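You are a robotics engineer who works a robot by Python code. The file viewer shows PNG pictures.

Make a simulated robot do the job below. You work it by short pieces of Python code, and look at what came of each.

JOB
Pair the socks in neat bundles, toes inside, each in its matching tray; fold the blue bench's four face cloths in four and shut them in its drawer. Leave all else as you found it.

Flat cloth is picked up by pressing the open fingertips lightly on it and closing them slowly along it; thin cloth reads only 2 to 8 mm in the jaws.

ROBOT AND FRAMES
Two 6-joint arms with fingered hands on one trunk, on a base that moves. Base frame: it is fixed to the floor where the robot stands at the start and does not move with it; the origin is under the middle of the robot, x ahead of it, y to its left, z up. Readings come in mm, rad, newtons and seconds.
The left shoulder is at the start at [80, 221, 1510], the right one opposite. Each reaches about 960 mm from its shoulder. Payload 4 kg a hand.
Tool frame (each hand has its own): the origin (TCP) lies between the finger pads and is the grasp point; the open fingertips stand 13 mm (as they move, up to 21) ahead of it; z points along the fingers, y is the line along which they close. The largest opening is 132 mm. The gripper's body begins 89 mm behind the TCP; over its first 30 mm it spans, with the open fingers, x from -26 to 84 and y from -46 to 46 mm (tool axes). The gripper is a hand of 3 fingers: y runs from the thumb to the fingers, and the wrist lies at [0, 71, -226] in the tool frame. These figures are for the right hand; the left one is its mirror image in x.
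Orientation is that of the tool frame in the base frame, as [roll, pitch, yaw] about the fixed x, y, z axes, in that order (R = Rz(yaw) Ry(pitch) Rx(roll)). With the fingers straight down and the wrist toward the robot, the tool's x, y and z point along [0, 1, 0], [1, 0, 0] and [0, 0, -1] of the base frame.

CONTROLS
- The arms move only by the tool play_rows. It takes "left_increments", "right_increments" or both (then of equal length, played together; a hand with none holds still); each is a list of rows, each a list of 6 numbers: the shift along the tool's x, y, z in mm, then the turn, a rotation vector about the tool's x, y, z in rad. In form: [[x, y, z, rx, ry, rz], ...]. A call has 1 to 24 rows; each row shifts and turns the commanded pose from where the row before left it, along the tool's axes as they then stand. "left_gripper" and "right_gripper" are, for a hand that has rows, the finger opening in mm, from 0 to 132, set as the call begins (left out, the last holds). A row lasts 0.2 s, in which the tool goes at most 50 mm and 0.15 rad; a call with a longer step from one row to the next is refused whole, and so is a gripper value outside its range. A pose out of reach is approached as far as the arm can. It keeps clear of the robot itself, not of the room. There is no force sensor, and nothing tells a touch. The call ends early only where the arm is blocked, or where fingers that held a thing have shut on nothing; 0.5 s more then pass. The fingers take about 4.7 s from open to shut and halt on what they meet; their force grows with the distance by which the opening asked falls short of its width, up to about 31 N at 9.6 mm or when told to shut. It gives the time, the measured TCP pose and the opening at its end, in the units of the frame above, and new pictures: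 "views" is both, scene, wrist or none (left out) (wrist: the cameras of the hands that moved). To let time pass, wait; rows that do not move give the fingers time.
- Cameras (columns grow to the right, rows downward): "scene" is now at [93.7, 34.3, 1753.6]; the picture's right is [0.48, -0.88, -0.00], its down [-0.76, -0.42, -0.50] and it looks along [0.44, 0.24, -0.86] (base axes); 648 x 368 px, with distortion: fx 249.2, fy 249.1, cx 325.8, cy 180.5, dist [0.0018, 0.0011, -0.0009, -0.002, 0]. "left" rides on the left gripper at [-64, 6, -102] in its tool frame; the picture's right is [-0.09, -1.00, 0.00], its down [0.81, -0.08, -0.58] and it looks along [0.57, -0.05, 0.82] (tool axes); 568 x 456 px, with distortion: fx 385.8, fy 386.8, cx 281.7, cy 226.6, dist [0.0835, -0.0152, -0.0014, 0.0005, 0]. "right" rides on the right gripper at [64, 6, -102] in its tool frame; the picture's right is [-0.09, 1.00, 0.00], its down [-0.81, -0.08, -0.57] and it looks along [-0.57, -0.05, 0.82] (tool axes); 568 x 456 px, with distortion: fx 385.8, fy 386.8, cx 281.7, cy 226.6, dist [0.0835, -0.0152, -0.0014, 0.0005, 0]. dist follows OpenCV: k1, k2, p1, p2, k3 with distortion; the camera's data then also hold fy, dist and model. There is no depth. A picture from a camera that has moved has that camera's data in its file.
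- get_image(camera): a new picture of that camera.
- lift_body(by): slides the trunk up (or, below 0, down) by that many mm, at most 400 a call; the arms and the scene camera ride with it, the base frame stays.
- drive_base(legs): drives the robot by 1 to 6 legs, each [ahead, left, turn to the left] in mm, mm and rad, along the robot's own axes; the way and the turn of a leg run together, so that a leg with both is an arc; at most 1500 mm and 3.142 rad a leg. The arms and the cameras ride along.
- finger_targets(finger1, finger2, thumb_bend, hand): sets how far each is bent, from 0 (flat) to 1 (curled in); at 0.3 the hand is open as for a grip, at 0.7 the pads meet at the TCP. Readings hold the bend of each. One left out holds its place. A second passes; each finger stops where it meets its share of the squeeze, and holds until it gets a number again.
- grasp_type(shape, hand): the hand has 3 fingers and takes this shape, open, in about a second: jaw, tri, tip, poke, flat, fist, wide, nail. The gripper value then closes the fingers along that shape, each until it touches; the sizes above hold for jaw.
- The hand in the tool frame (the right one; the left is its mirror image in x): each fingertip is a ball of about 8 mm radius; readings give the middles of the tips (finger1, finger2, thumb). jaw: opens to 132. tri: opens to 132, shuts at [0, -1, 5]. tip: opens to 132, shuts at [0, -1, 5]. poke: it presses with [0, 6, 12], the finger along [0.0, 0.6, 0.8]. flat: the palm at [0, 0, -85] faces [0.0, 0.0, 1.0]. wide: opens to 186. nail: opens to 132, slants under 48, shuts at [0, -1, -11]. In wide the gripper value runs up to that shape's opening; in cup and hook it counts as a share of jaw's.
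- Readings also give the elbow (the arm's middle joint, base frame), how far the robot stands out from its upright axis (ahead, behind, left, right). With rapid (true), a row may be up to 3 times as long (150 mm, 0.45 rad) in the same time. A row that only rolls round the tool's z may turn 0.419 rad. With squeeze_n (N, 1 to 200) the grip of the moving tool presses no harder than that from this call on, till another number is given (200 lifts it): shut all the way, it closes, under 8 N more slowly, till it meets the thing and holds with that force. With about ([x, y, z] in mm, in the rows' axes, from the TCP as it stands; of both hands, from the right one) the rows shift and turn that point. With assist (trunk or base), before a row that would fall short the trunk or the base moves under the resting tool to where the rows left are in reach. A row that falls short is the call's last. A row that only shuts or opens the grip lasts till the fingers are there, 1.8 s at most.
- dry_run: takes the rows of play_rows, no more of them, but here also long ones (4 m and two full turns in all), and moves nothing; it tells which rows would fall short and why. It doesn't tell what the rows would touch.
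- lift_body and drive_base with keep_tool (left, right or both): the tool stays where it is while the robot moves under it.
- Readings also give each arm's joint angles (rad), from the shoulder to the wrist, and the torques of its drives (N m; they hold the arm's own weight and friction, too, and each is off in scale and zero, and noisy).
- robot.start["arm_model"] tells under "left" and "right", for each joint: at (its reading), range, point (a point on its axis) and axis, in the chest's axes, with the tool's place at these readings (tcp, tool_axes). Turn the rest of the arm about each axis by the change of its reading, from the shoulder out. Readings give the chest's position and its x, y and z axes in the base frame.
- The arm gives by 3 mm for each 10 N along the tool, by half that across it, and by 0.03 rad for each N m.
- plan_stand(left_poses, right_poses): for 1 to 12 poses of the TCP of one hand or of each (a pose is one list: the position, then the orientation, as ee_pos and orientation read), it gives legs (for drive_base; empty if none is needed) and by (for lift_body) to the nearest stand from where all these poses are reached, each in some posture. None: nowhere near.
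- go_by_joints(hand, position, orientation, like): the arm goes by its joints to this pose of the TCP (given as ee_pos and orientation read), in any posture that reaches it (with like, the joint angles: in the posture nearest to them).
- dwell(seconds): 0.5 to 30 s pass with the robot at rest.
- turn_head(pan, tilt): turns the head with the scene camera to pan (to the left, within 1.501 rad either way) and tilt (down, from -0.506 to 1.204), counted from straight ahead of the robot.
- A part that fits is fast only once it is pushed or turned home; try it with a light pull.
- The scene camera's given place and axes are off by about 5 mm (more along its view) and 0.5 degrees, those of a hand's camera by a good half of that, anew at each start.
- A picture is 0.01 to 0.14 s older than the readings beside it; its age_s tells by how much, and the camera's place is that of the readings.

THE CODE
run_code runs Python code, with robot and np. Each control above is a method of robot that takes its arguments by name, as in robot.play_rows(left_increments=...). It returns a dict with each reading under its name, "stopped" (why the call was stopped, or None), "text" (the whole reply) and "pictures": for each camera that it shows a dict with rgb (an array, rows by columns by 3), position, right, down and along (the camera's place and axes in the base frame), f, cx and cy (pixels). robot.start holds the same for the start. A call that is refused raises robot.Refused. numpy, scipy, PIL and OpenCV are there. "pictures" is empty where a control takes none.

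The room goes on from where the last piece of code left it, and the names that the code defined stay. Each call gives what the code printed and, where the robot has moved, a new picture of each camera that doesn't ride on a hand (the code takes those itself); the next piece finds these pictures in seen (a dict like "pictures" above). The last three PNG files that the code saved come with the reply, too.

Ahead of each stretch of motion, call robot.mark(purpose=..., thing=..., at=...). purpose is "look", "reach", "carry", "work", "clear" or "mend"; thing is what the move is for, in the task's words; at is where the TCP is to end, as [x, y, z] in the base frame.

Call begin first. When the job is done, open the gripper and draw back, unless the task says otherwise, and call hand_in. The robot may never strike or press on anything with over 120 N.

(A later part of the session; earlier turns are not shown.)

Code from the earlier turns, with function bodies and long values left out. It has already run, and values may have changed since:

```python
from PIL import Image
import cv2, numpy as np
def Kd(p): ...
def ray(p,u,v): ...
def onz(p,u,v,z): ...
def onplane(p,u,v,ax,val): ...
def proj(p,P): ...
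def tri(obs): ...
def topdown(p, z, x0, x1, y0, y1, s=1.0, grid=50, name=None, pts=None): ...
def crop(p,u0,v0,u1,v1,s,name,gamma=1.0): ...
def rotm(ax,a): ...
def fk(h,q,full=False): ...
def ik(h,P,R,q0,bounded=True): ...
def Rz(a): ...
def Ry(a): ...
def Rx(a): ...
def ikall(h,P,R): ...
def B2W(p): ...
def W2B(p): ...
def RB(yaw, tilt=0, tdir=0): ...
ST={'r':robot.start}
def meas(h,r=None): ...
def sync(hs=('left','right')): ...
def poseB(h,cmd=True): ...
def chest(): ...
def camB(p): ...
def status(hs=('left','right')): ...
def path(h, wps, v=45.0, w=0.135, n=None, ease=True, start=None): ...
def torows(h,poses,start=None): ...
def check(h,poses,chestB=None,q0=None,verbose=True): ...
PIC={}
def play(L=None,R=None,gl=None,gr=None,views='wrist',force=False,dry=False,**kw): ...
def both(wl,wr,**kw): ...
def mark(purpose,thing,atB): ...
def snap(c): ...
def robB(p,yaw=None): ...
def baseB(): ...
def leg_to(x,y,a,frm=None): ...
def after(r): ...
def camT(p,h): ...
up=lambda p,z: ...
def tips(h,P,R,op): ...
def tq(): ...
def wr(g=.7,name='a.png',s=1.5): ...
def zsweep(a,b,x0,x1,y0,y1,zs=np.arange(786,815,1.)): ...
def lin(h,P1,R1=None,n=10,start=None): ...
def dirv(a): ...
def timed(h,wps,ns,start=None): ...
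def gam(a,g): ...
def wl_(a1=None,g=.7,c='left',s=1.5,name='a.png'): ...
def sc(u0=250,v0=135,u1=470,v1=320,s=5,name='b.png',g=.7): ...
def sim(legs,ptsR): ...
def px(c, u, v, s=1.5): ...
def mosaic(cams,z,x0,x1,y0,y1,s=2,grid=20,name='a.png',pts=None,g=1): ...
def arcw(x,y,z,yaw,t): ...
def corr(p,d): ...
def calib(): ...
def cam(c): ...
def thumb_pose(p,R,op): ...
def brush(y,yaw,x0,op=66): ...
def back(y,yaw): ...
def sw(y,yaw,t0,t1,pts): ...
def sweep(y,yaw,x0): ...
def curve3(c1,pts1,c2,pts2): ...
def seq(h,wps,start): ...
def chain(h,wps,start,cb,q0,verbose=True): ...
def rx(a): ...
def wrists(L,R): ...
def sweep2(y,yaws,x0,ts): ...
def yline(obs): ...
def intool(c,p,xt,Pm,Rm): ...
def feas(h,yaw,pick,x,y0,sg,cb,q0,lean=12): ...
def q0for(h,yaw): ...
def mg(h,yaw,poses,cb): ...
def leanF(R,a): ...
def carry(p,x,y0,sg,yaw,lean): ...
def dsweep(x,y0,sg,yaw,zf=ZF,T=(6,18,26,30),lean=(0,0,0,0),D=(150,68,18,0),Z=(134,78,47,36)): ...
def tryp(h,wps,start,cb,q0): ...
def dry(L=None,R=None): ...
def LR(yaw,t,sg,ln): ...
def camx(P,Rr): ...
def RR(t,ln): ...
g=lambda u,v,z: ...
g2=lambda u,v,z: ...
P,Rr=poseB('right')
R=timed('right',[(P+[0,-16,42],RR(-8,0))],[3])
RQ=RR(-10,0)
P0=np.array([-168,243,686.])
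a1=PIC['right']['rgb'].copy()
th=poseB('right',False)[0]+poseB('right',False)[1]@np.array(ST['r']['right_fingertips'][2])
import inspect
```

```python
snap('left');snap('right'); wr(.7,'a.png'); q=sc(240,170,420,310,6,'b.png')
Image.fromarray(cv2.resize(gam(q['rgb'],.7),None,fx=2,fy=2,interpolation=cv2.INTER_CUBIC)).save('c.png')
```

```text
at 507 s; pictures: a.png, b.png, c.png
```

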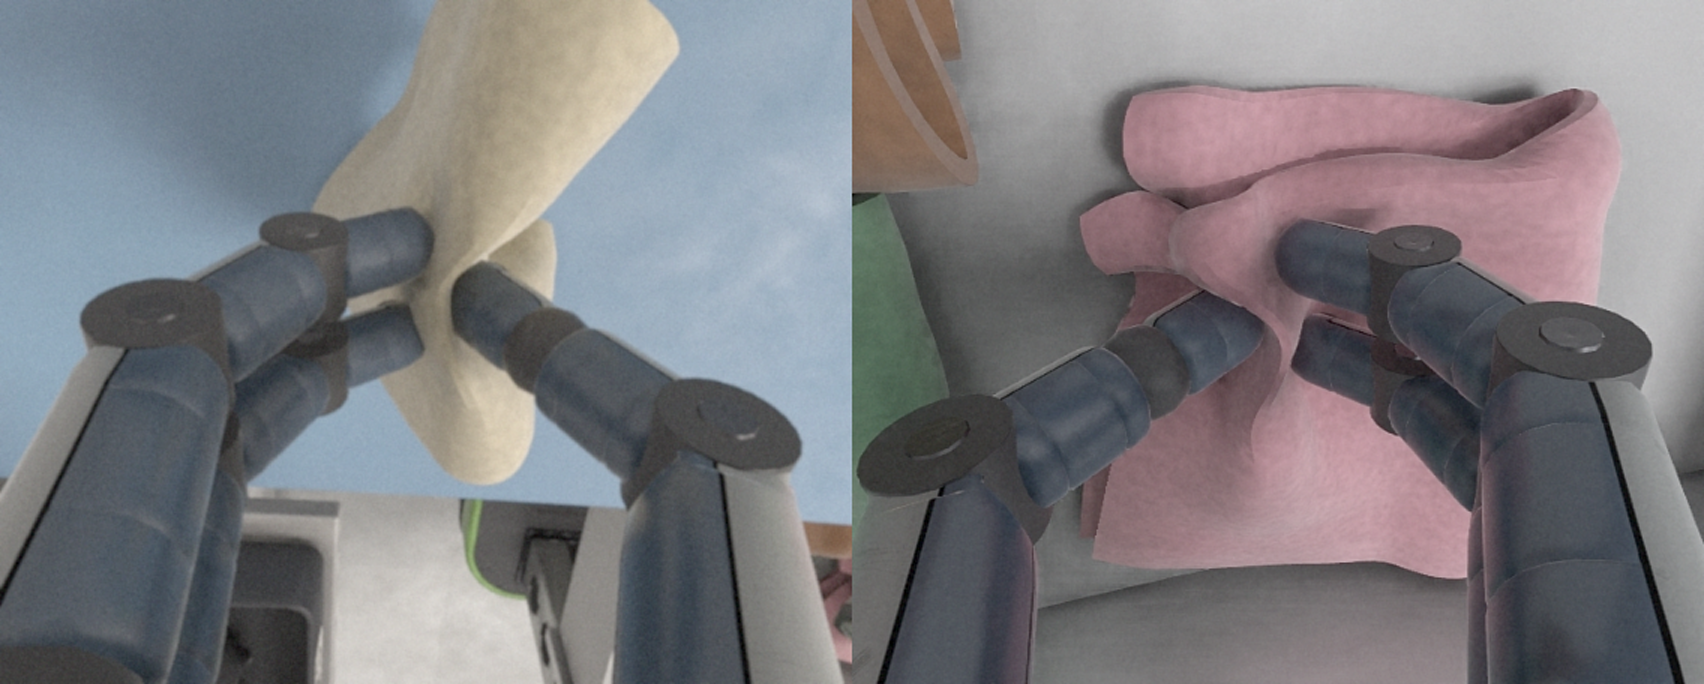

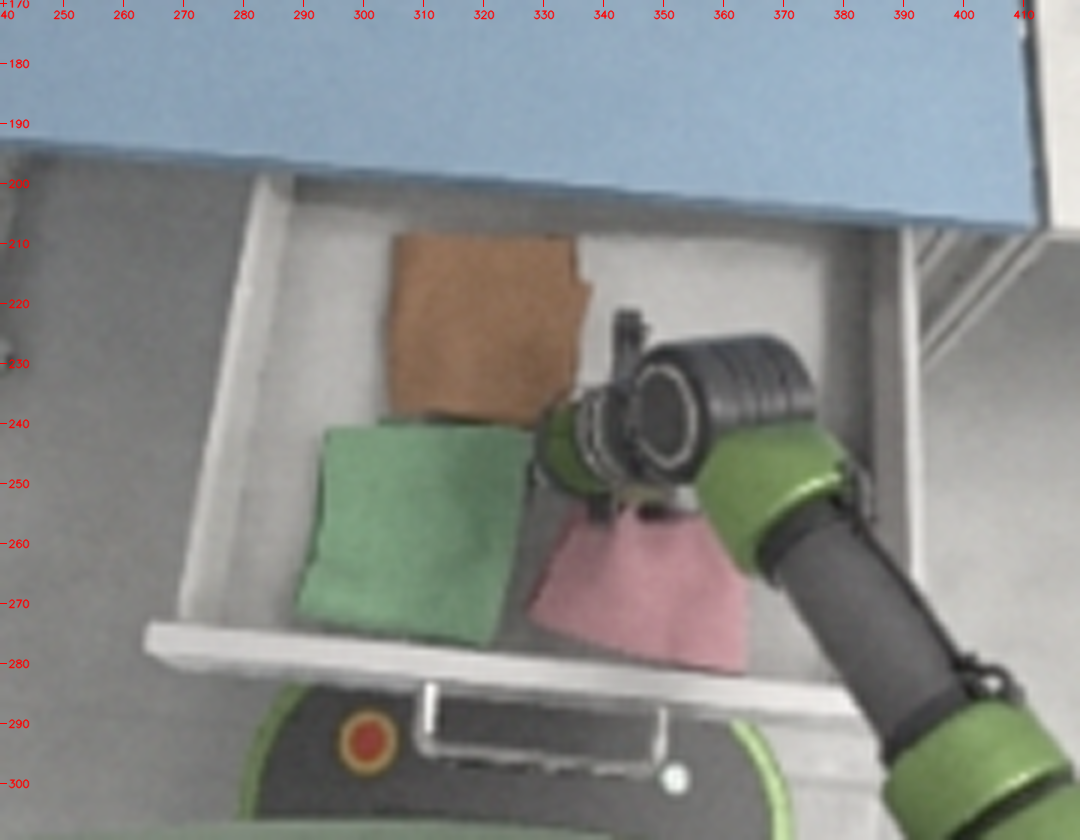

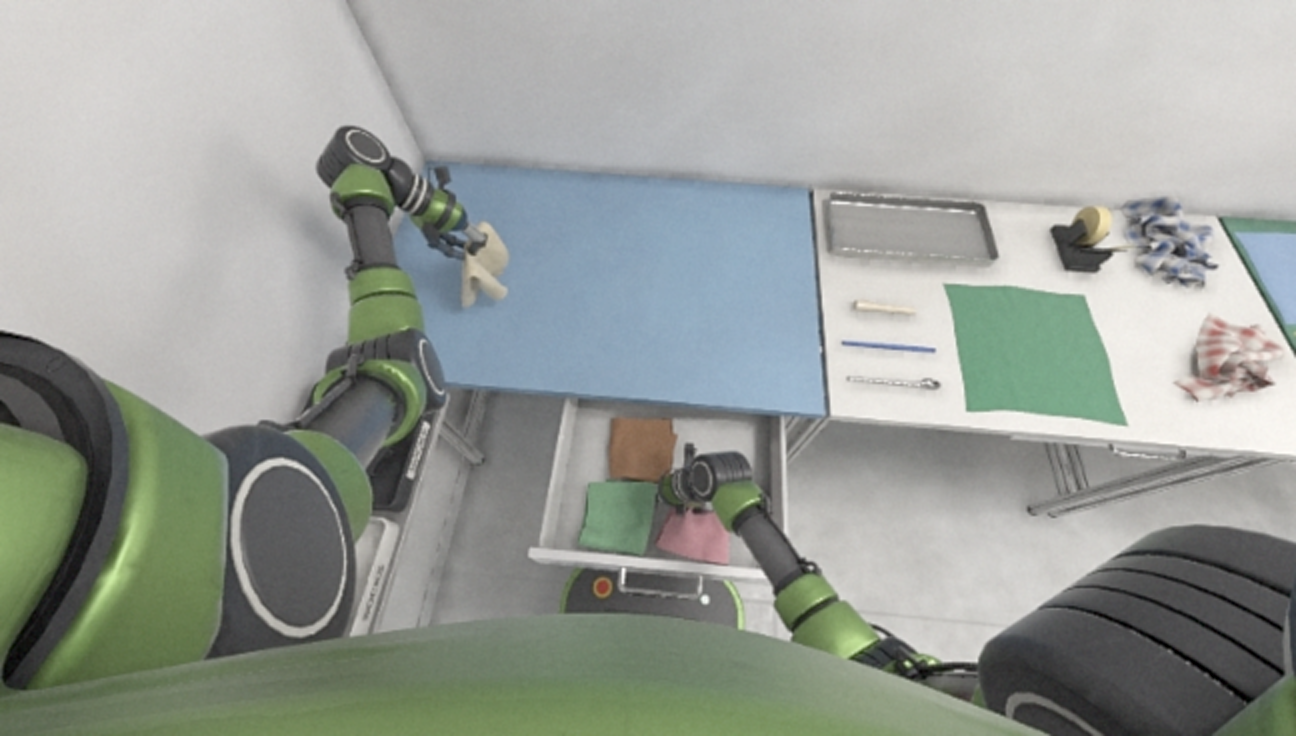

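```python
P,R=poseB('right')
mark('work','pink face cloth',P+[0,-17,0])
S=[(P+np.array([0,-17*k/6,0]),R) for k in range(1,7)]+[(P+np.array([0,-17,0]),R)]
a1=PIC['right']['rgb'].copy()
print(dry(R=S))
play(None,S,gr=50)
wl_(a1,.7,'right')
```

```text
True
right B [-169.2  225.5  687.8] meas-cmd [-1.2 -0.5  1.8] rot err [-0.003 -0.003 -0.001] open 28.9 q [-0.52 -0.25  0.    1.47  0.54 -1.01  1.84]
t 508.5 stopped None chestB [-467.  296. 1449.] head -0.004
at 509 s; pictures: scene, a.png
```

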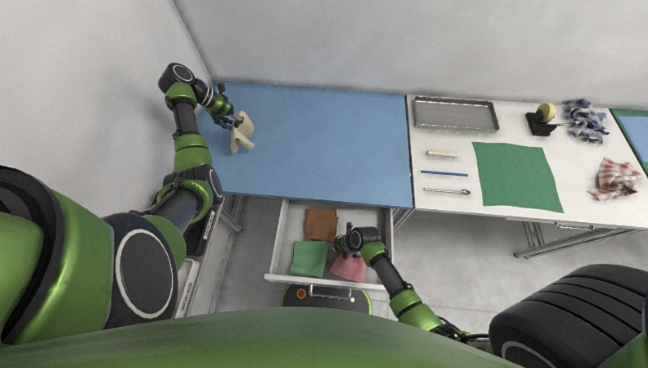

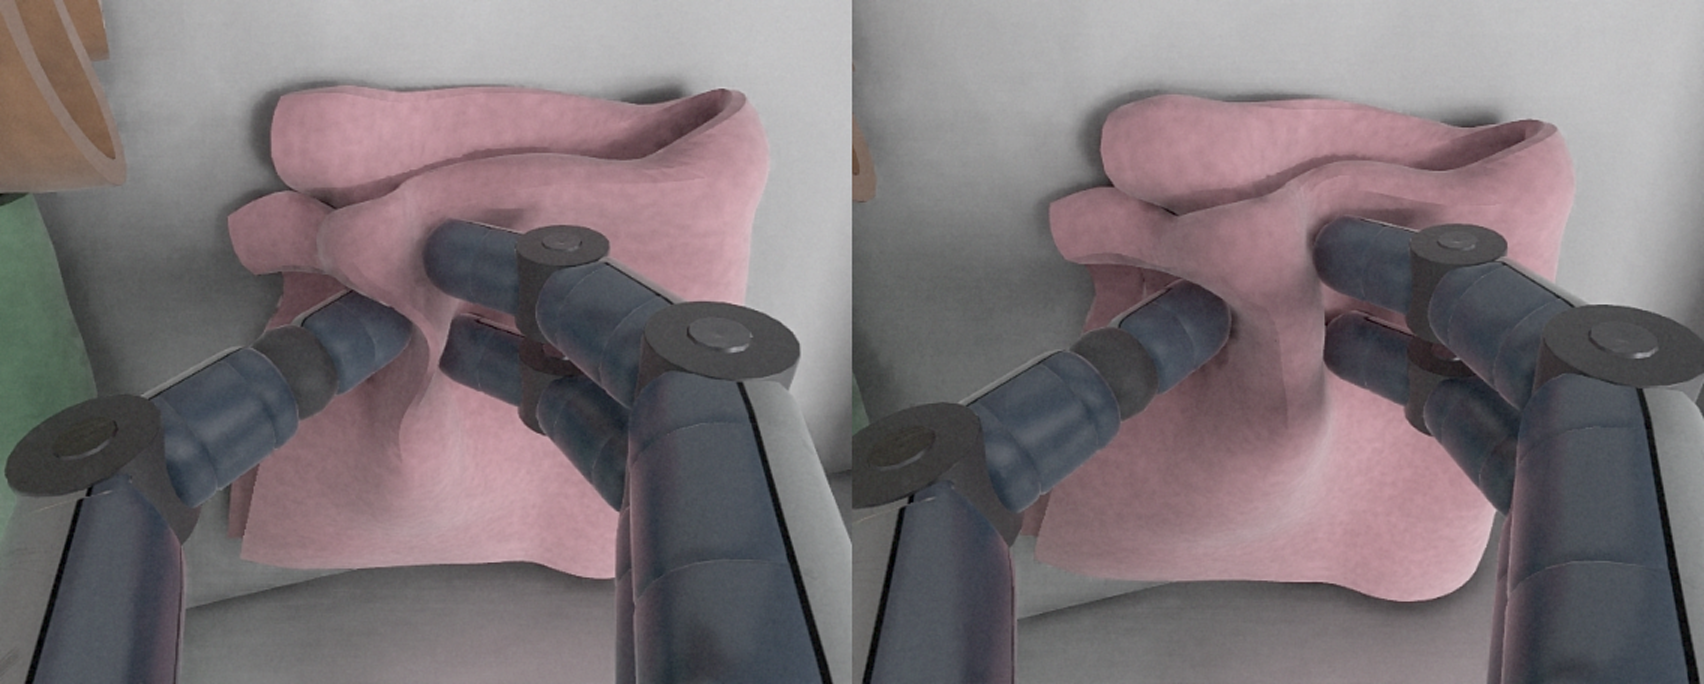

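```python
print(ST['r']['text'][:1500])
a1=PIC['right']['rgb'].copy()
snap('right'); wl_(a1,.7,'right')
```

```text
time_s: 508.5
left_ee_pos: [910.4, 740.0, 967.5]
left_orientation: [-3.14, 0.175, 3.0]
left_opening: 7.5
left_shape: jaw
left_bend: [0.72, 0.72, 0.65]
left_fingertips: [[-11.6, 4.0, 3.9], [12.5, 2.2, 4.4], [0.2, -15.1, 2.9]]
left_joint angles: [0.454, 0.621, 0.0, 1.131, 0.73, -1.862, 1.243]
left_joint torques: [0.47, 22.03, -1.18, 6.07, 0.61, 0.1, -0.11]
left_elbow: [551.0, 713.0, 1167.0]
right_ee_pos: [488.2, 321.6, 687.8]
right_orientation: [2.964, -0.003, -0.146]
right_opening: 28.9
right_shape: jaw
right_bend: [0.63, 0.63, 0.63]
right_fingertips: [[12.3, 20.1, 2.6], [-12.3, 20.4, 3.7], [0.2, -16.6, 0.7]]
right_joint angles: [-0.515, -0.251, 0.0, 1.47, 0.536, -1.012, 1.838]
right_joint torques: [0.13, 1.34, 0.3, 6.22, -0.21, 0.11, 0.21]
right_elbow: [194.0, 183.0, 1077.0]
right joints allow a turn about the tool's z of: [0.698, -5.411]
trunk travel left (down, up): [-702.0, 138.0]
robot x, y, heading: [200.8, 431.0, -0.149]
stands out: [720.0, 290.0, 540.0, 320.0]
chest position: [203.6, 434.1, 1449.2]
chest axes: [[0.9884, -0.1519, -0.0018], [0.1519, 0.9884, -0.0011], [0.002, 0.0008, 1.0]]
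head pan, tilt: [0.101, 1.1]
at 509 s; pictures: a.png
```

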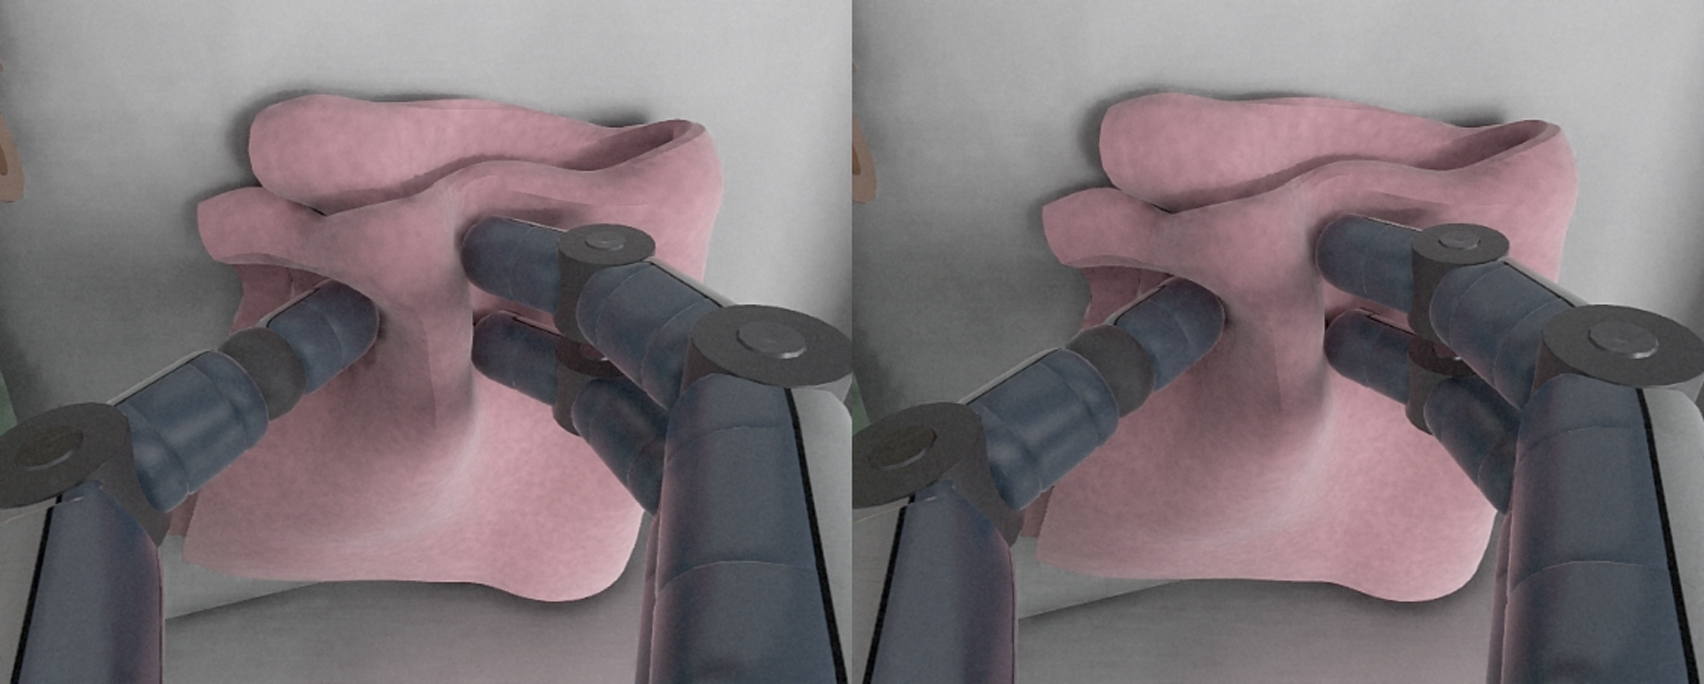

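```python
P,R=poseB('right')
mark('clear','pink face cloth',P+[15,-8,90])
dz=[2,4,5.5,7,8,9,12,20,40,65,85,90]
S=[(P+np.array([15*max(0,(d-12))/78,-8*min(1,k/6),d]),R) for k,d in enumerate(dz)]
a1=PIC['right']['rgb'].copy()
print(dry(R=S))
play(None,S,gr=60)
wl_(a1,.7,'right'); q=sc(240,170,420,310,6,'b.png')
```

```text
True
right B [-155.1  216.5  776.6] meas-cmd [-2.1 -1.5  0.6] rot err [-0.003 -0.002 -0.001] open 59.8 q [-0.46 -0.31  0.    1.79  0.49 -1.27  1.92]
t 511.6 stopped None chestB [-467.  295. 1449.] head -0.004
at 512 s; pictures: scene, a.png, b.png
```

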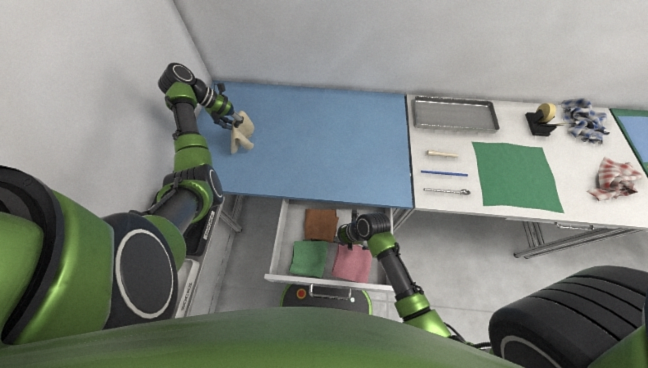

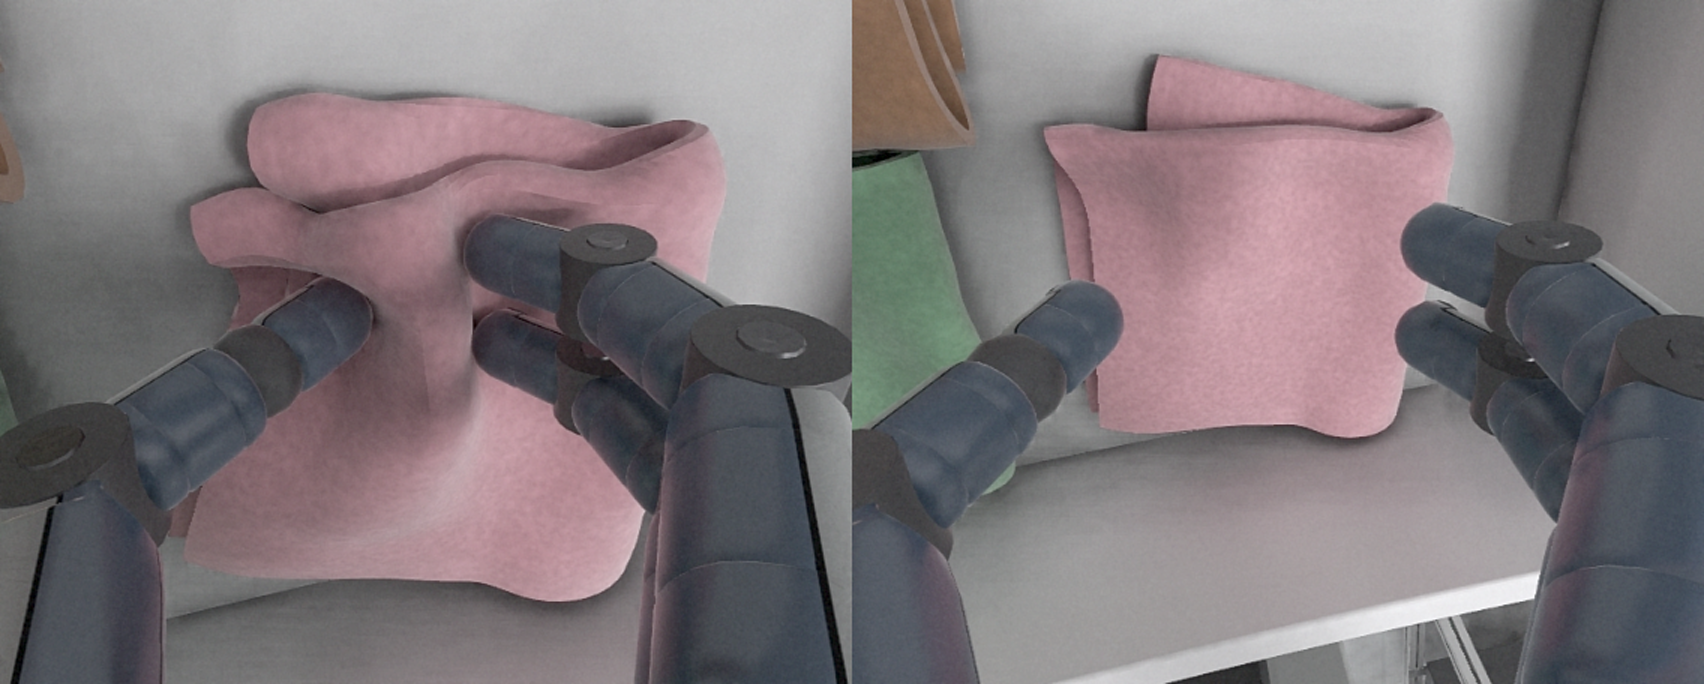

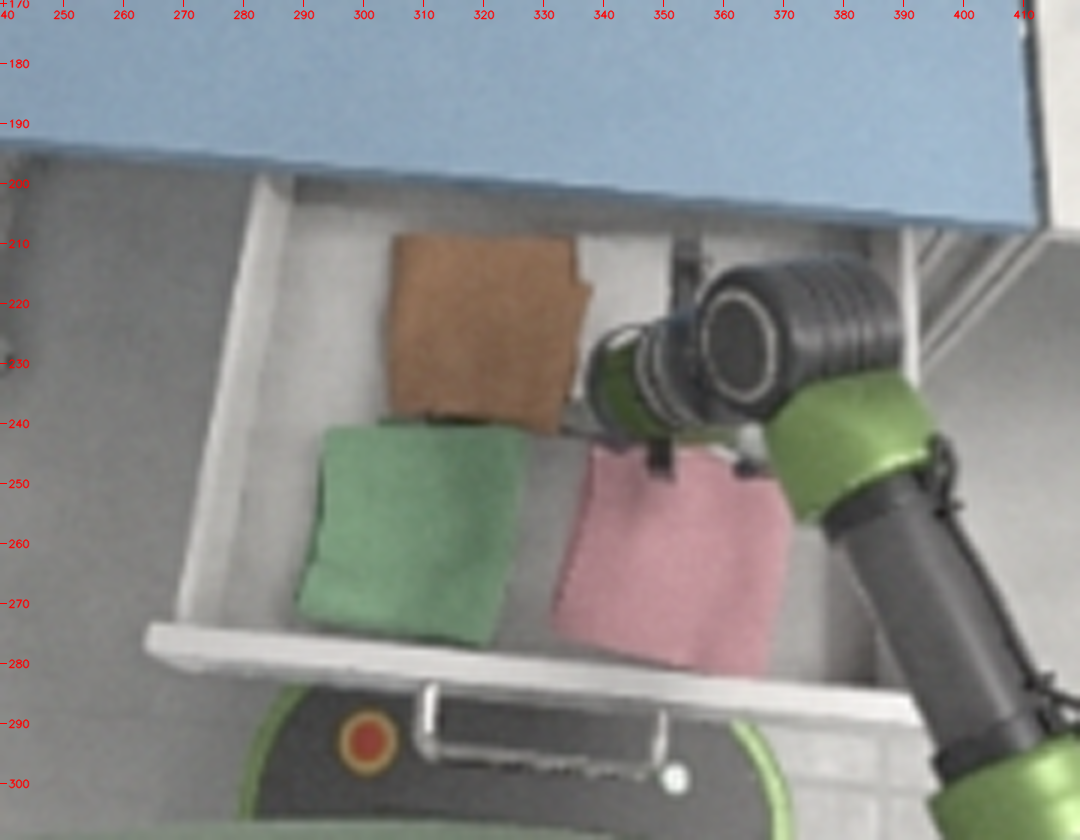

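```python
c=cam('right')
for nm,(u,v,z) in dict(lowfar=(1158,55,668),upfar=(1045,127,676),foldfar=(1440,112,684),upnear=(1102,429,678),up2near=(1092,411,672),foldnear=(1390,430,684)).items():
    print(nm,np.round(onz(c,*px('right',u,v),z)))
mosaic([c],672,-310,-60,80,330,s=3,grid=20,name='a.png',g=.7)
```

```text
lowfar [-120.  228.  668.]
upfar [-135.  267.  676.]
foldfar [-146.  139.  684.]
upnear [-260.  282.  678.]
up2near [-254.  285.  672.]
foldnear [-289.  152.  684.]
at 512 s; pictures: a.png
```

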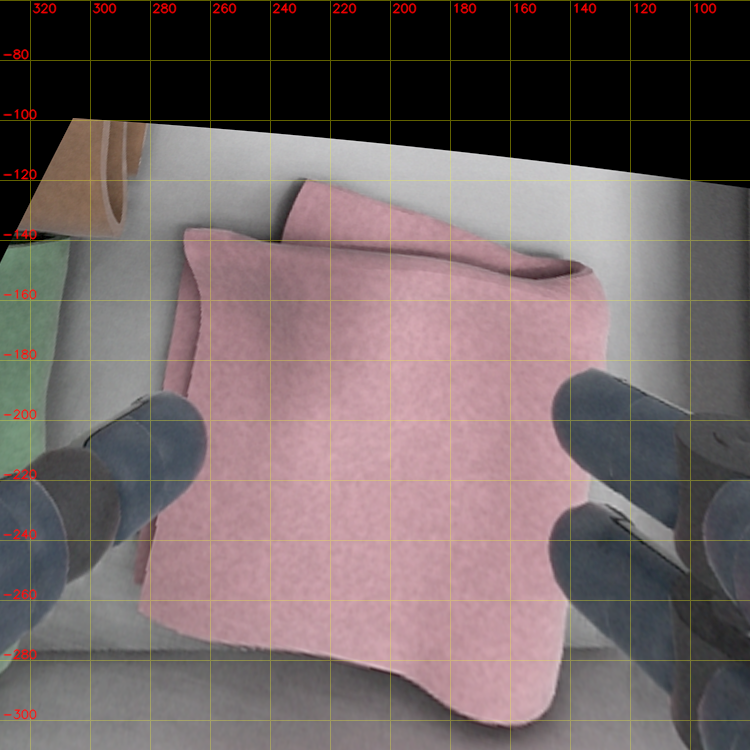

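```python
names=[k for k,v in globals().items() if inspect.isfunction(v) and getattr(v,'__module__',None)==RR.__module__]
print(names)
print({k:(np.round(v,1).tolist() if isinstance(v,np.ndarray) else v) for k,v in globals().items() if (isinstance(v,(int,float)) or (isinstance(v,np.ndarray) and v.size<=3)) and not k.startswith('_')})
```

```text
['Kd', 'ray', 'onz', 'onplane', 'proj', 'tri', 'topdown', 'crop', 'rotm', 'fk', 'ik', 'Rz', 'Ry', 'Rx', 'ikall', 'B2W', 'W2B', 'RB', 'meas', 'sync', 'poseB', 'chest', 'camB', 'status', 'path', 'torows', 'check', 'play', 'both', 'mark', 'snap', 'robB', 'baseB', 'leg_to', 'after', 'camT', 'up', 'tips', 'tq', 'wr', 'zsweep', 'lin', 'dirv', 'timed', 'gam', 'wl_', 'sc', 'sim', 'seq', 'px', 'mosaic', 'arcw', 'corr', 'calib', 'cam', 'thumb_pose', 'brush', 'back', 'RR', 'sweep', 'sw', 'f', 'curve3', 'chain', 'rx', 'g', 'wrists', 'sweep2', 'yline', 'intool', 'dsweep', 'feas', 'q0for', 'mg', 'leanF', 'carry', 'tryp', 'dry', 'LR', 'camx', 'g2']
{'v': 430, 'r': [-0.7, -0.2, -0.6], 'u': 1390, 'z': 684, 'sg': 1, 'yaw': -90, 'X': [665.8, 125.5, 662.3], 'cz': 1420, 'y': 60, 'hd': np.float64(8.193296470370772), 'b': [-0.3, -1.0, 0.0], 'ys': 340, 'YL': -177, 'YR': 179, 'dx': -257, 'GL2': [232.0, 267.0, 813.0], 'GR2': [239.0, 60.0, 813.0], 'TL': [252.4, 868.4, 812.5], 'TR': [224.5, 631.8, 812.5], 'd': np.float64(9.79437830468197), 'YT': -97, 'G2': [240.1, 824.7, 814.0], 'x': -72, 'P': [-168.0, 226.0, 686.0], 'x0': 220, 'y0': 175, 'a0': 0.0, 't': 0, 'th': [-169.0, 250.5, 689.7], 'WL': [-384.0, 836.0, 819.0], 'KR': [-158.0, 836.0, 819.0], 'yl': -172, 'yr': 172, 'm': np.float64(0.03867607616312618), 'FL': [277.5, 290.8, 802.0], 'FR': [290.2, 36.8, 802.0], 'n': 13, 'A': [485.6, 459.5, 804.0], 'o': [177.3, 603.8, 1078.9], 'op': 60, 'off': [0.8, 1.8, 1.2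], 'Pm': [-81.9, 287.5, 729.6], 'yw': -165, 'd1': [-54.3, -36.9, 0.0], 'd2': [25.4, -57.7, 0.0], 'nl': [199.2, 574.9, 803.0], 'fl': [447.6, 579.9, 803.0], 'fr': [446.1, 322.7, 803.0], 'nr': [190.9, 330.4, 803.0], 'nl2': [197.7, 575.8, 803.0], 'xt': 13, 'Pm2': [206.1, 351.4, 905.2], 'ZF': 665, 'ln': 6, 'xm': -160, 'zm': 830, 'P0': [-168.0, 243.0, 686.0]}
at 512 s; pictures: none, as the robot has not moved
```

```python
import linecache
q=sc(205,85,285,170,11,'b.png',.9); snap('left'); wl_(None,.9,'left',2,'a.png')
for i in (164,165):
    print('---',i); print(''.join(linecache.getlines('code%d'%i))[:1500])
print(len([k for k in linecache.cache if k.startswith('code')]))
```

```text
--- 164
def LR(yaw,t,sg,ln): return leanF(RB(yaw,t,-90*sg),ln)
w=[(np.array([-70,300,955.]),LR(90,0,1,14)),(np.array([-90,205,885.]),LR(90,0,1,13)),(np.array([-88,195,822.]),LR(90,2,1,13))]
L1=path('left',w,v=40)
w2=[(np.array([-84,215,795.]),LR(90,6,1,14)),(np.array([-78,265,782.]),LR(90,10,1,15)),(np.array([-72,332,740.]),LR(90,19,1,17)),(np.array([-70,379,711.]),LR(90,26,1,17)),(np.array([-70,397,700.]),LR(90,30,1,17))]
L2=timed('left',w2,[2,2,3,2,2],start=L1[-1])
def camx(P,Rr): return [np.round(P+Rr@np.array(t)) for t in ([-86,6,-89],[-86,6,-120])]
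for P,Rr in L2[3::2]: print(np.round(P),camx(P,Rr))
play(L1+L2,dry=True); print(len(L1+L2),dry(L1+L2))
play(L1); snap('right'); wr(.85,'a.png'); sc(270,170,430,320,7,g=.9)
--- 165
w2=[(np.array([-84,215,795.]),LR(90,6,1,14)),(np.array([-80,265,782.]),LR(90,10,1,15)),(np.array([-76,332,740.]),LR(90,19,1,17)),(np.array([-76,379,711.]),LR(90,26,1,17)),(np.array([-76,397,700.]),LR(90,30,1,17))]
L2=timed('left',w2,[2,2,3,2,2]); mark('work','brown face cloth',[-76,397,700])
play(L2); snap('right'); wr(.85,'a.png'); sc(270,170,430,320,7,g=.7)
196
at 512 s; pictures: b.png, a.png
```

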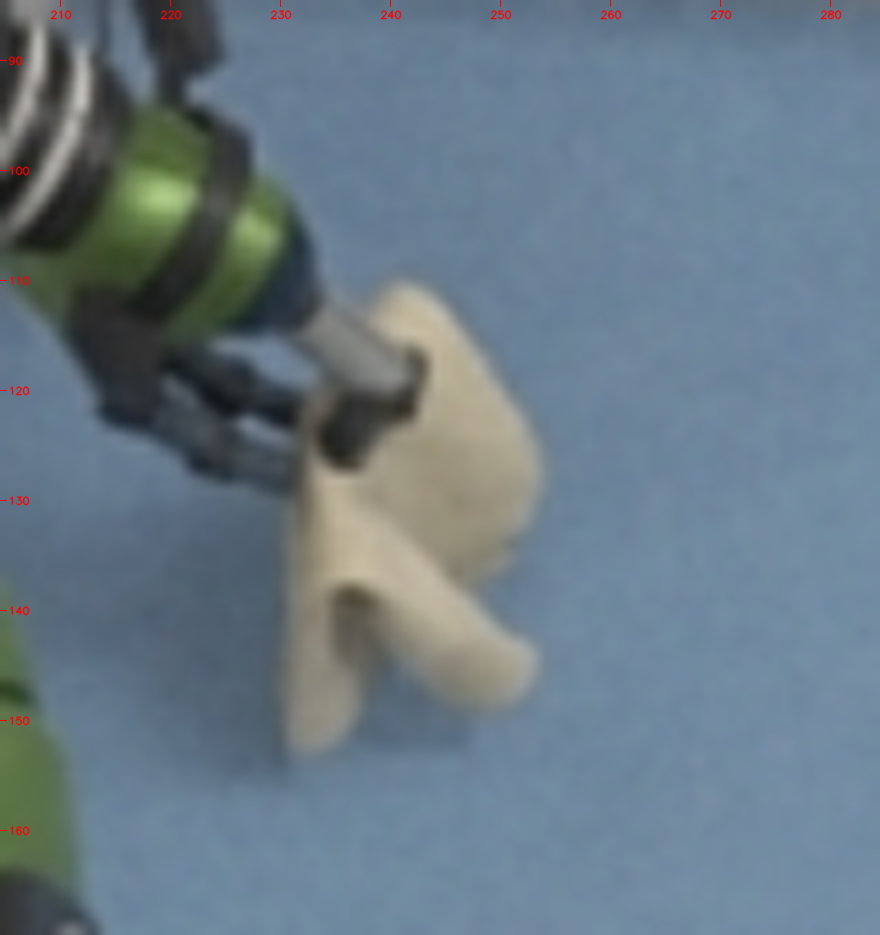

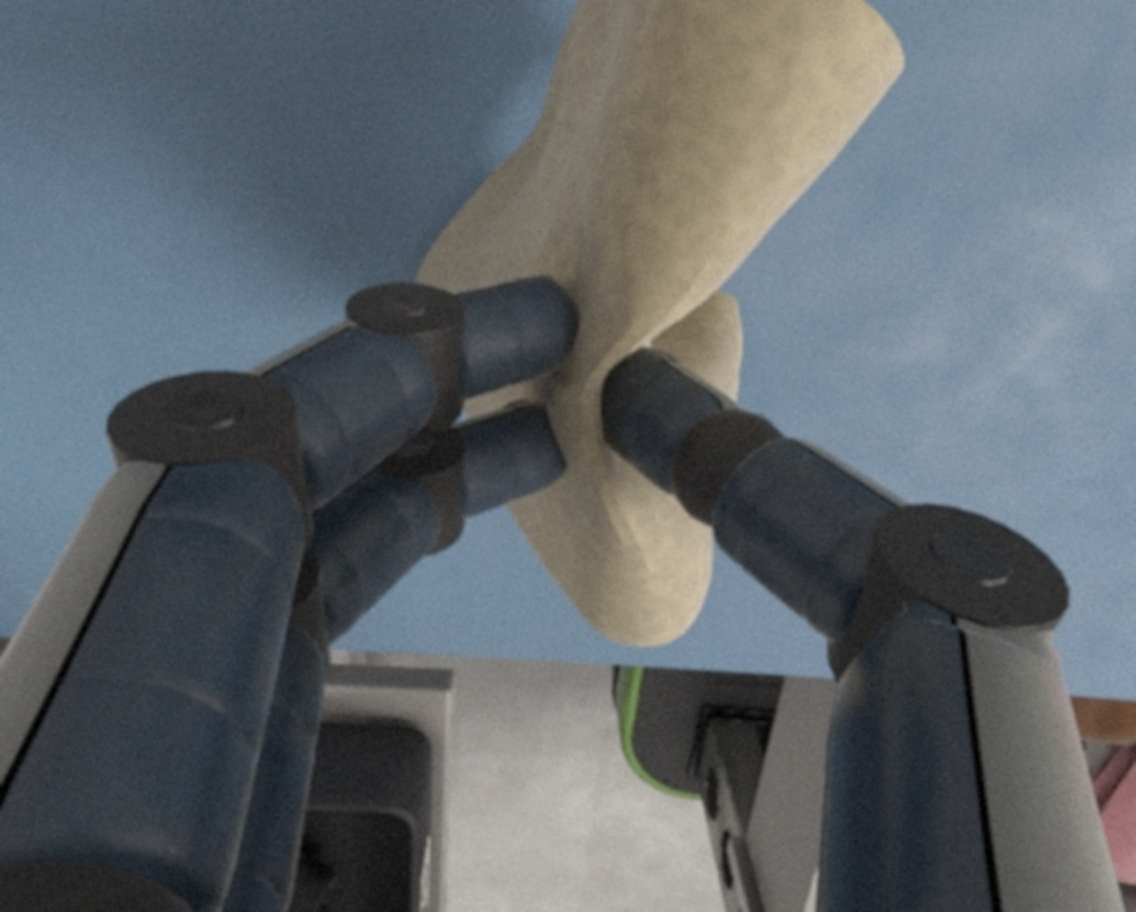

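```python
CP0=cam('right')
G=(np.array([-165,260,683.]),RB(-7,0))
pre=(np.array([-165,262,722.]),RB(-7,0))
S=path('right',[(np.array([-160,250,765.]),RB(-45,3,-90)),pre],w=.145)
check('right',S+[G]); print(len(S))
if dry(R=S+[G]):
    mark('mend','pink face cloth',G[0])
    play(None,S,gr=30); CP1=cam('right'); wl_(None,.7,'right',2); sc(240,170,420,310,6,'b.png')
```

```text
check right n 13 err 0.0 margin 0.15 (j5) jump 0.18 qend [-0.55  0.02  0.    1.16  0.41 -1.74  0.62]
12
right B [-167.4  260.7  722.4] meas-cmd [-2.4 -1.3  0.4] rot err [-0.002 -0.003 -0.002] open 30.3 q [-0.56 -0.04  0.    1.36  0.43 -1.86  0.68]
t 514.6 stopped None chestB [-466.  296. 1449.] head -0.004
at 515 s; pictures: scene, a.png, b.png
```

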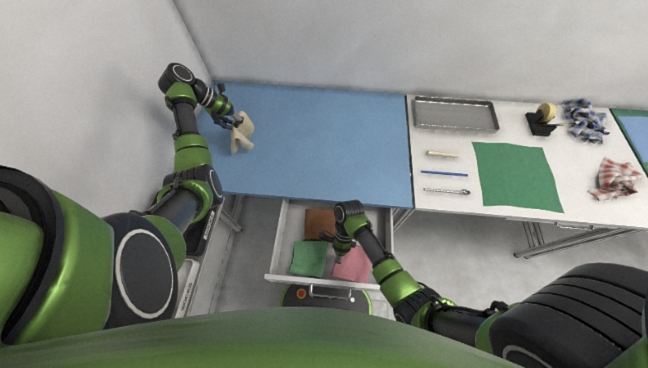

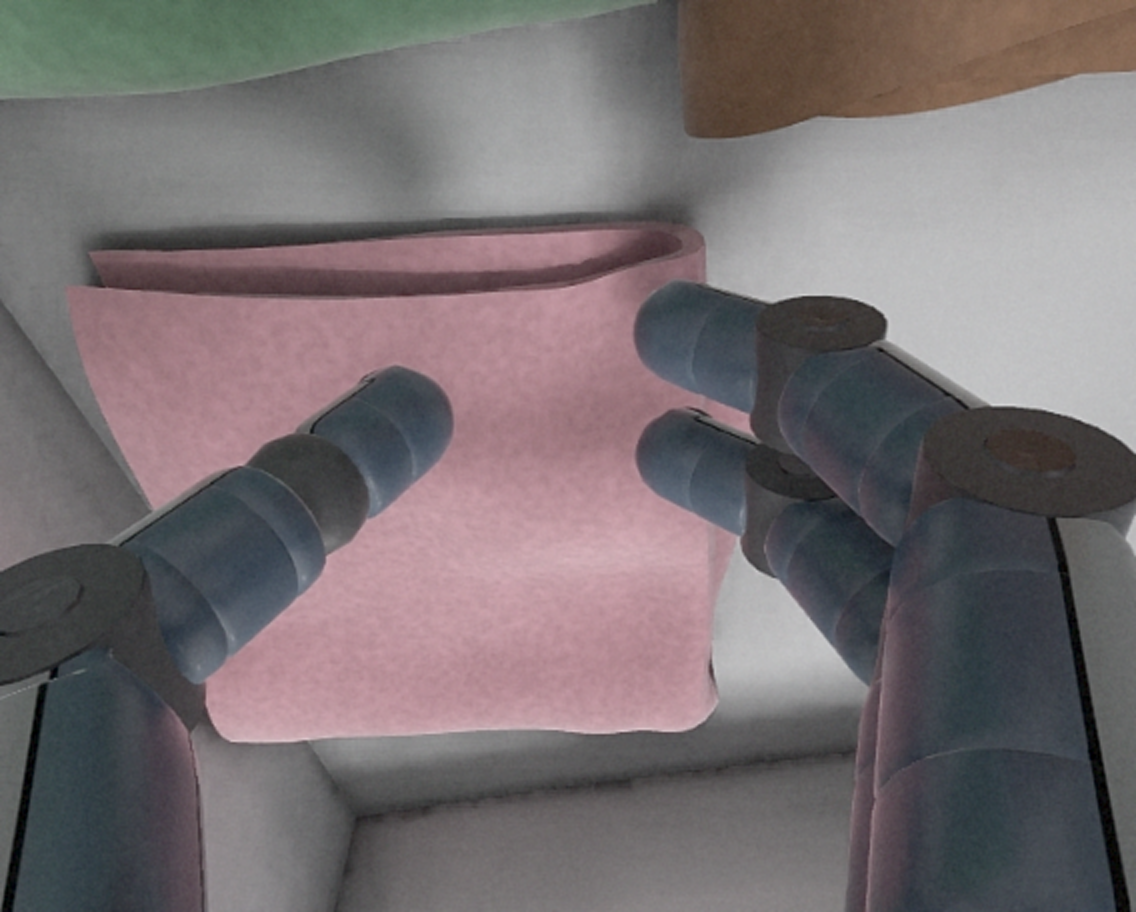

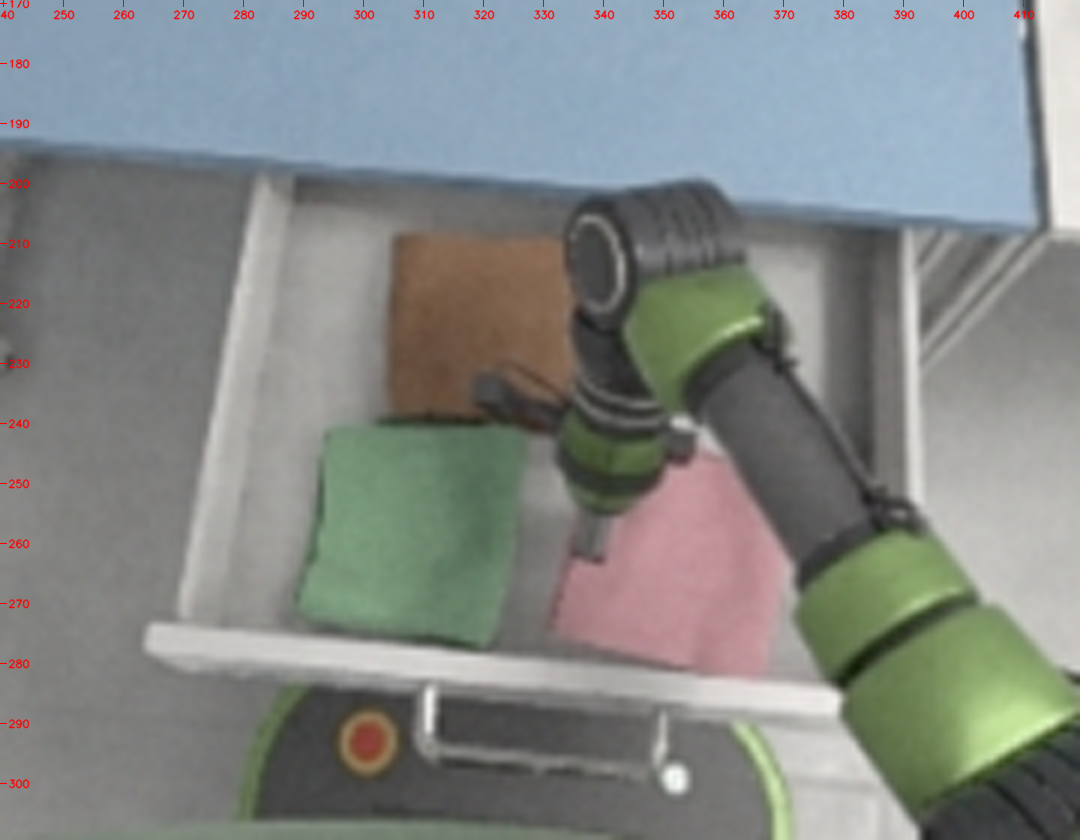

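```python
h2=lambda u,v:((u+.5)/2-.5,(v+.5)/2-.5)
for nm,a,b in [('top near',(1102,429),(68,287)),('2nd near',(1092,411),(90,252)),('far',(1045,127),(700,232))]:
    X,e=tri([(CP0,*px('right',*a)),(CP1,*h2(*b))]); print(nm,np.round(X,1),e)
print('top hem'); curve3(CP1,[h2(*p) for p in [(330,296),(450,294),(560,286),(640,263)]],CP0,[px('right',*p) for p in [(1047,135),(1058,162),(1075,180),(1088,210),(1094,250),(1094,280),(1098,370),(1102,429)]])
print('2nd hem'); curve3(CP1,[h2(*p) for p in [(330,243),(450,234),(560,226),(640,223)]],CP0,[px('right',*p) for p in [(1047,135),(1056,165),(1063,220),(1071,278),(1086,380),(1090,411)]])
print([np.round(onz(CP1,*h2(*p),668)) for p in [(738,540),(722,580),(712,400),(745,425)]])
```

```text
top near [-261.3  282.5  675.3] [array([-0.4, -1.2]), array([-2.1,  1.2])]
2nd near [-257.9  286.3  667. ] [array([-0.1, -0.1]), array([-0.2,  0.2])]
far [-135.9  267.4  673.2] [array([-0.3, -0.3]), array([-0.4,  0.3])]
top hem
(164.75, 147.75) [-210.5  271.4  676.5] 0.3
(224.75, 146.75) [-187.3  266.1  674.5] 0.1
(279.75, 142.75) [-165.   262.2  672.3] 0.2
(319.75, 131.25) [-148.2  265.1  676.3] 0.0
2nd hem
(164.75, 121.25) [-209.3  279.1  668.2] 0.2
(224.75, 116.75) [-185.3  275.5  666.5] 0.1
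(279.75, 112.75) [-163.   271.8  665. ] 0.3
(319.75, 111.25) [-146.7  269.2  665.7] 0.4
[array([-135.,  181.,  668.]), array([-140.,  167.,  668.]), array([-137.,  225.,  668.]), array([-130.,  217.,  668.])]
at 515 s; pictures: none, as the robot has not moved
```

```python
print(ST['r']['right_fingertips'])
G=(np.array([-166,261.3,682.]),RB(3,0))
S=timed('right',[(np.array([-166,261.3,696.]),RB(3,0)),G],[3,2])
play(None,S,gr=40); a1=PIC['right']['rgb'].copy(); print(ST['r']['right_fingertips'])
play(R=[G]*9,gr=0); wl_(a1,.7,'right',1.5); print(ST['r']['right_fingertips'])
```

```text
[[11.2, 23.0, 5.2], [-11.7, 22.5, 5.9], [-0.4, -23.9, 4.2]]
right B [-167.4  260.   684.9] meas-cmd [-1.4 -1.3  2.9] rot err [-0.005  0.003 -0.001] open 39.8 q [-0.58  0.03  0.    1.16  0.34 -1.8   0.5 ]
t 516.3 stopped None chestB [-467.  295. 1449.] head -0.004
[[11.9, 27.5, 5.4], [-11.9, 28.2, 5.4], [0.9, -28.7, 4.4]]
right B [-167.5  260.1  684.4] meas-cmd [-1.5 -1.2  2.4] rot err [-0.003  0.001 -0.003] open 8.5 q [-0.58  0.03  0.    1.16  0.34 -1.8   0.5 ]
t 520.2 stopped None chestB [-467.  296. 1449.] head -0.004
[[12.0, 0.9, 3.0], [-11.3, 3.6, 4.7], [0.8, -16.8, 2.6]]
at 520 s; pictures: scene, a.png
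```

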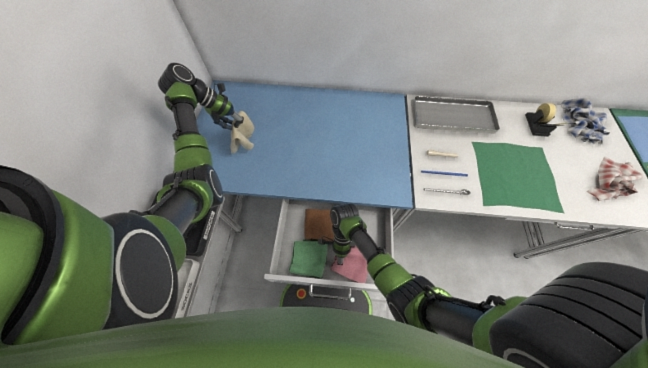

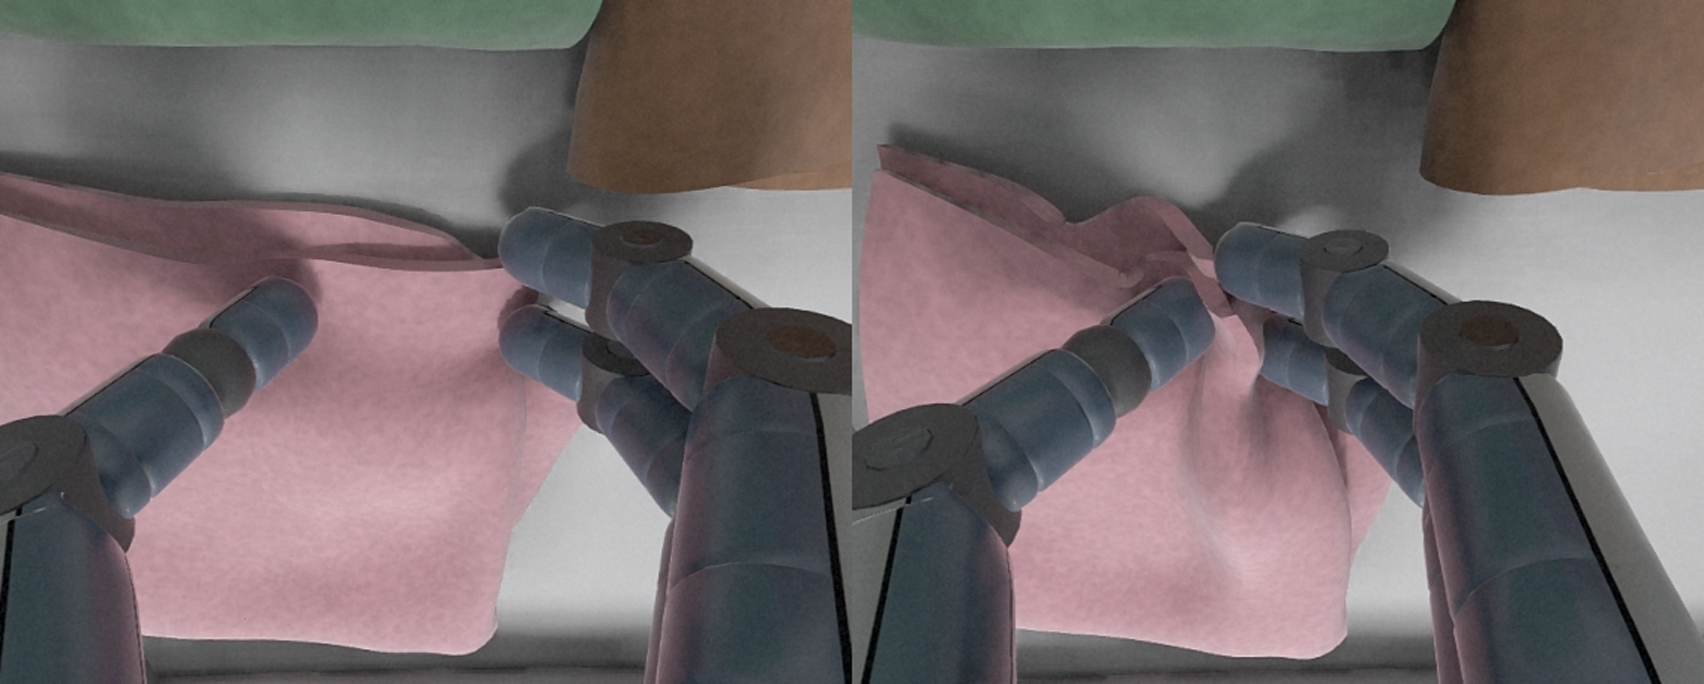

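```python
S=timed('right',[(np.array([-166,259,705.]),RB(3,0)),(np.array([-163,238,742.]),RB(-3,0))],[2,3])
mark('mend','pink face cloth',S[-1][0])
if dry(R=S):
    play(None,S); CP2=cam('right'); wl_(None,.7,'right',2); sc(290,205,400,295,10,'b.png')
```

```text
right B [-164.7  236.7  743.2] meas-cmd [-1.7 -1.3  1.2] rot err [-0.004 -0.     0.002] open 8.5 q [-0.5  -0.08  0.    1.46  0.37 -1.97  0.59]
t 521.8 stopped None chestB [-466.  296. 1449.] head -0.004
at 522 s; pictures: scene, a.png, b.png
```

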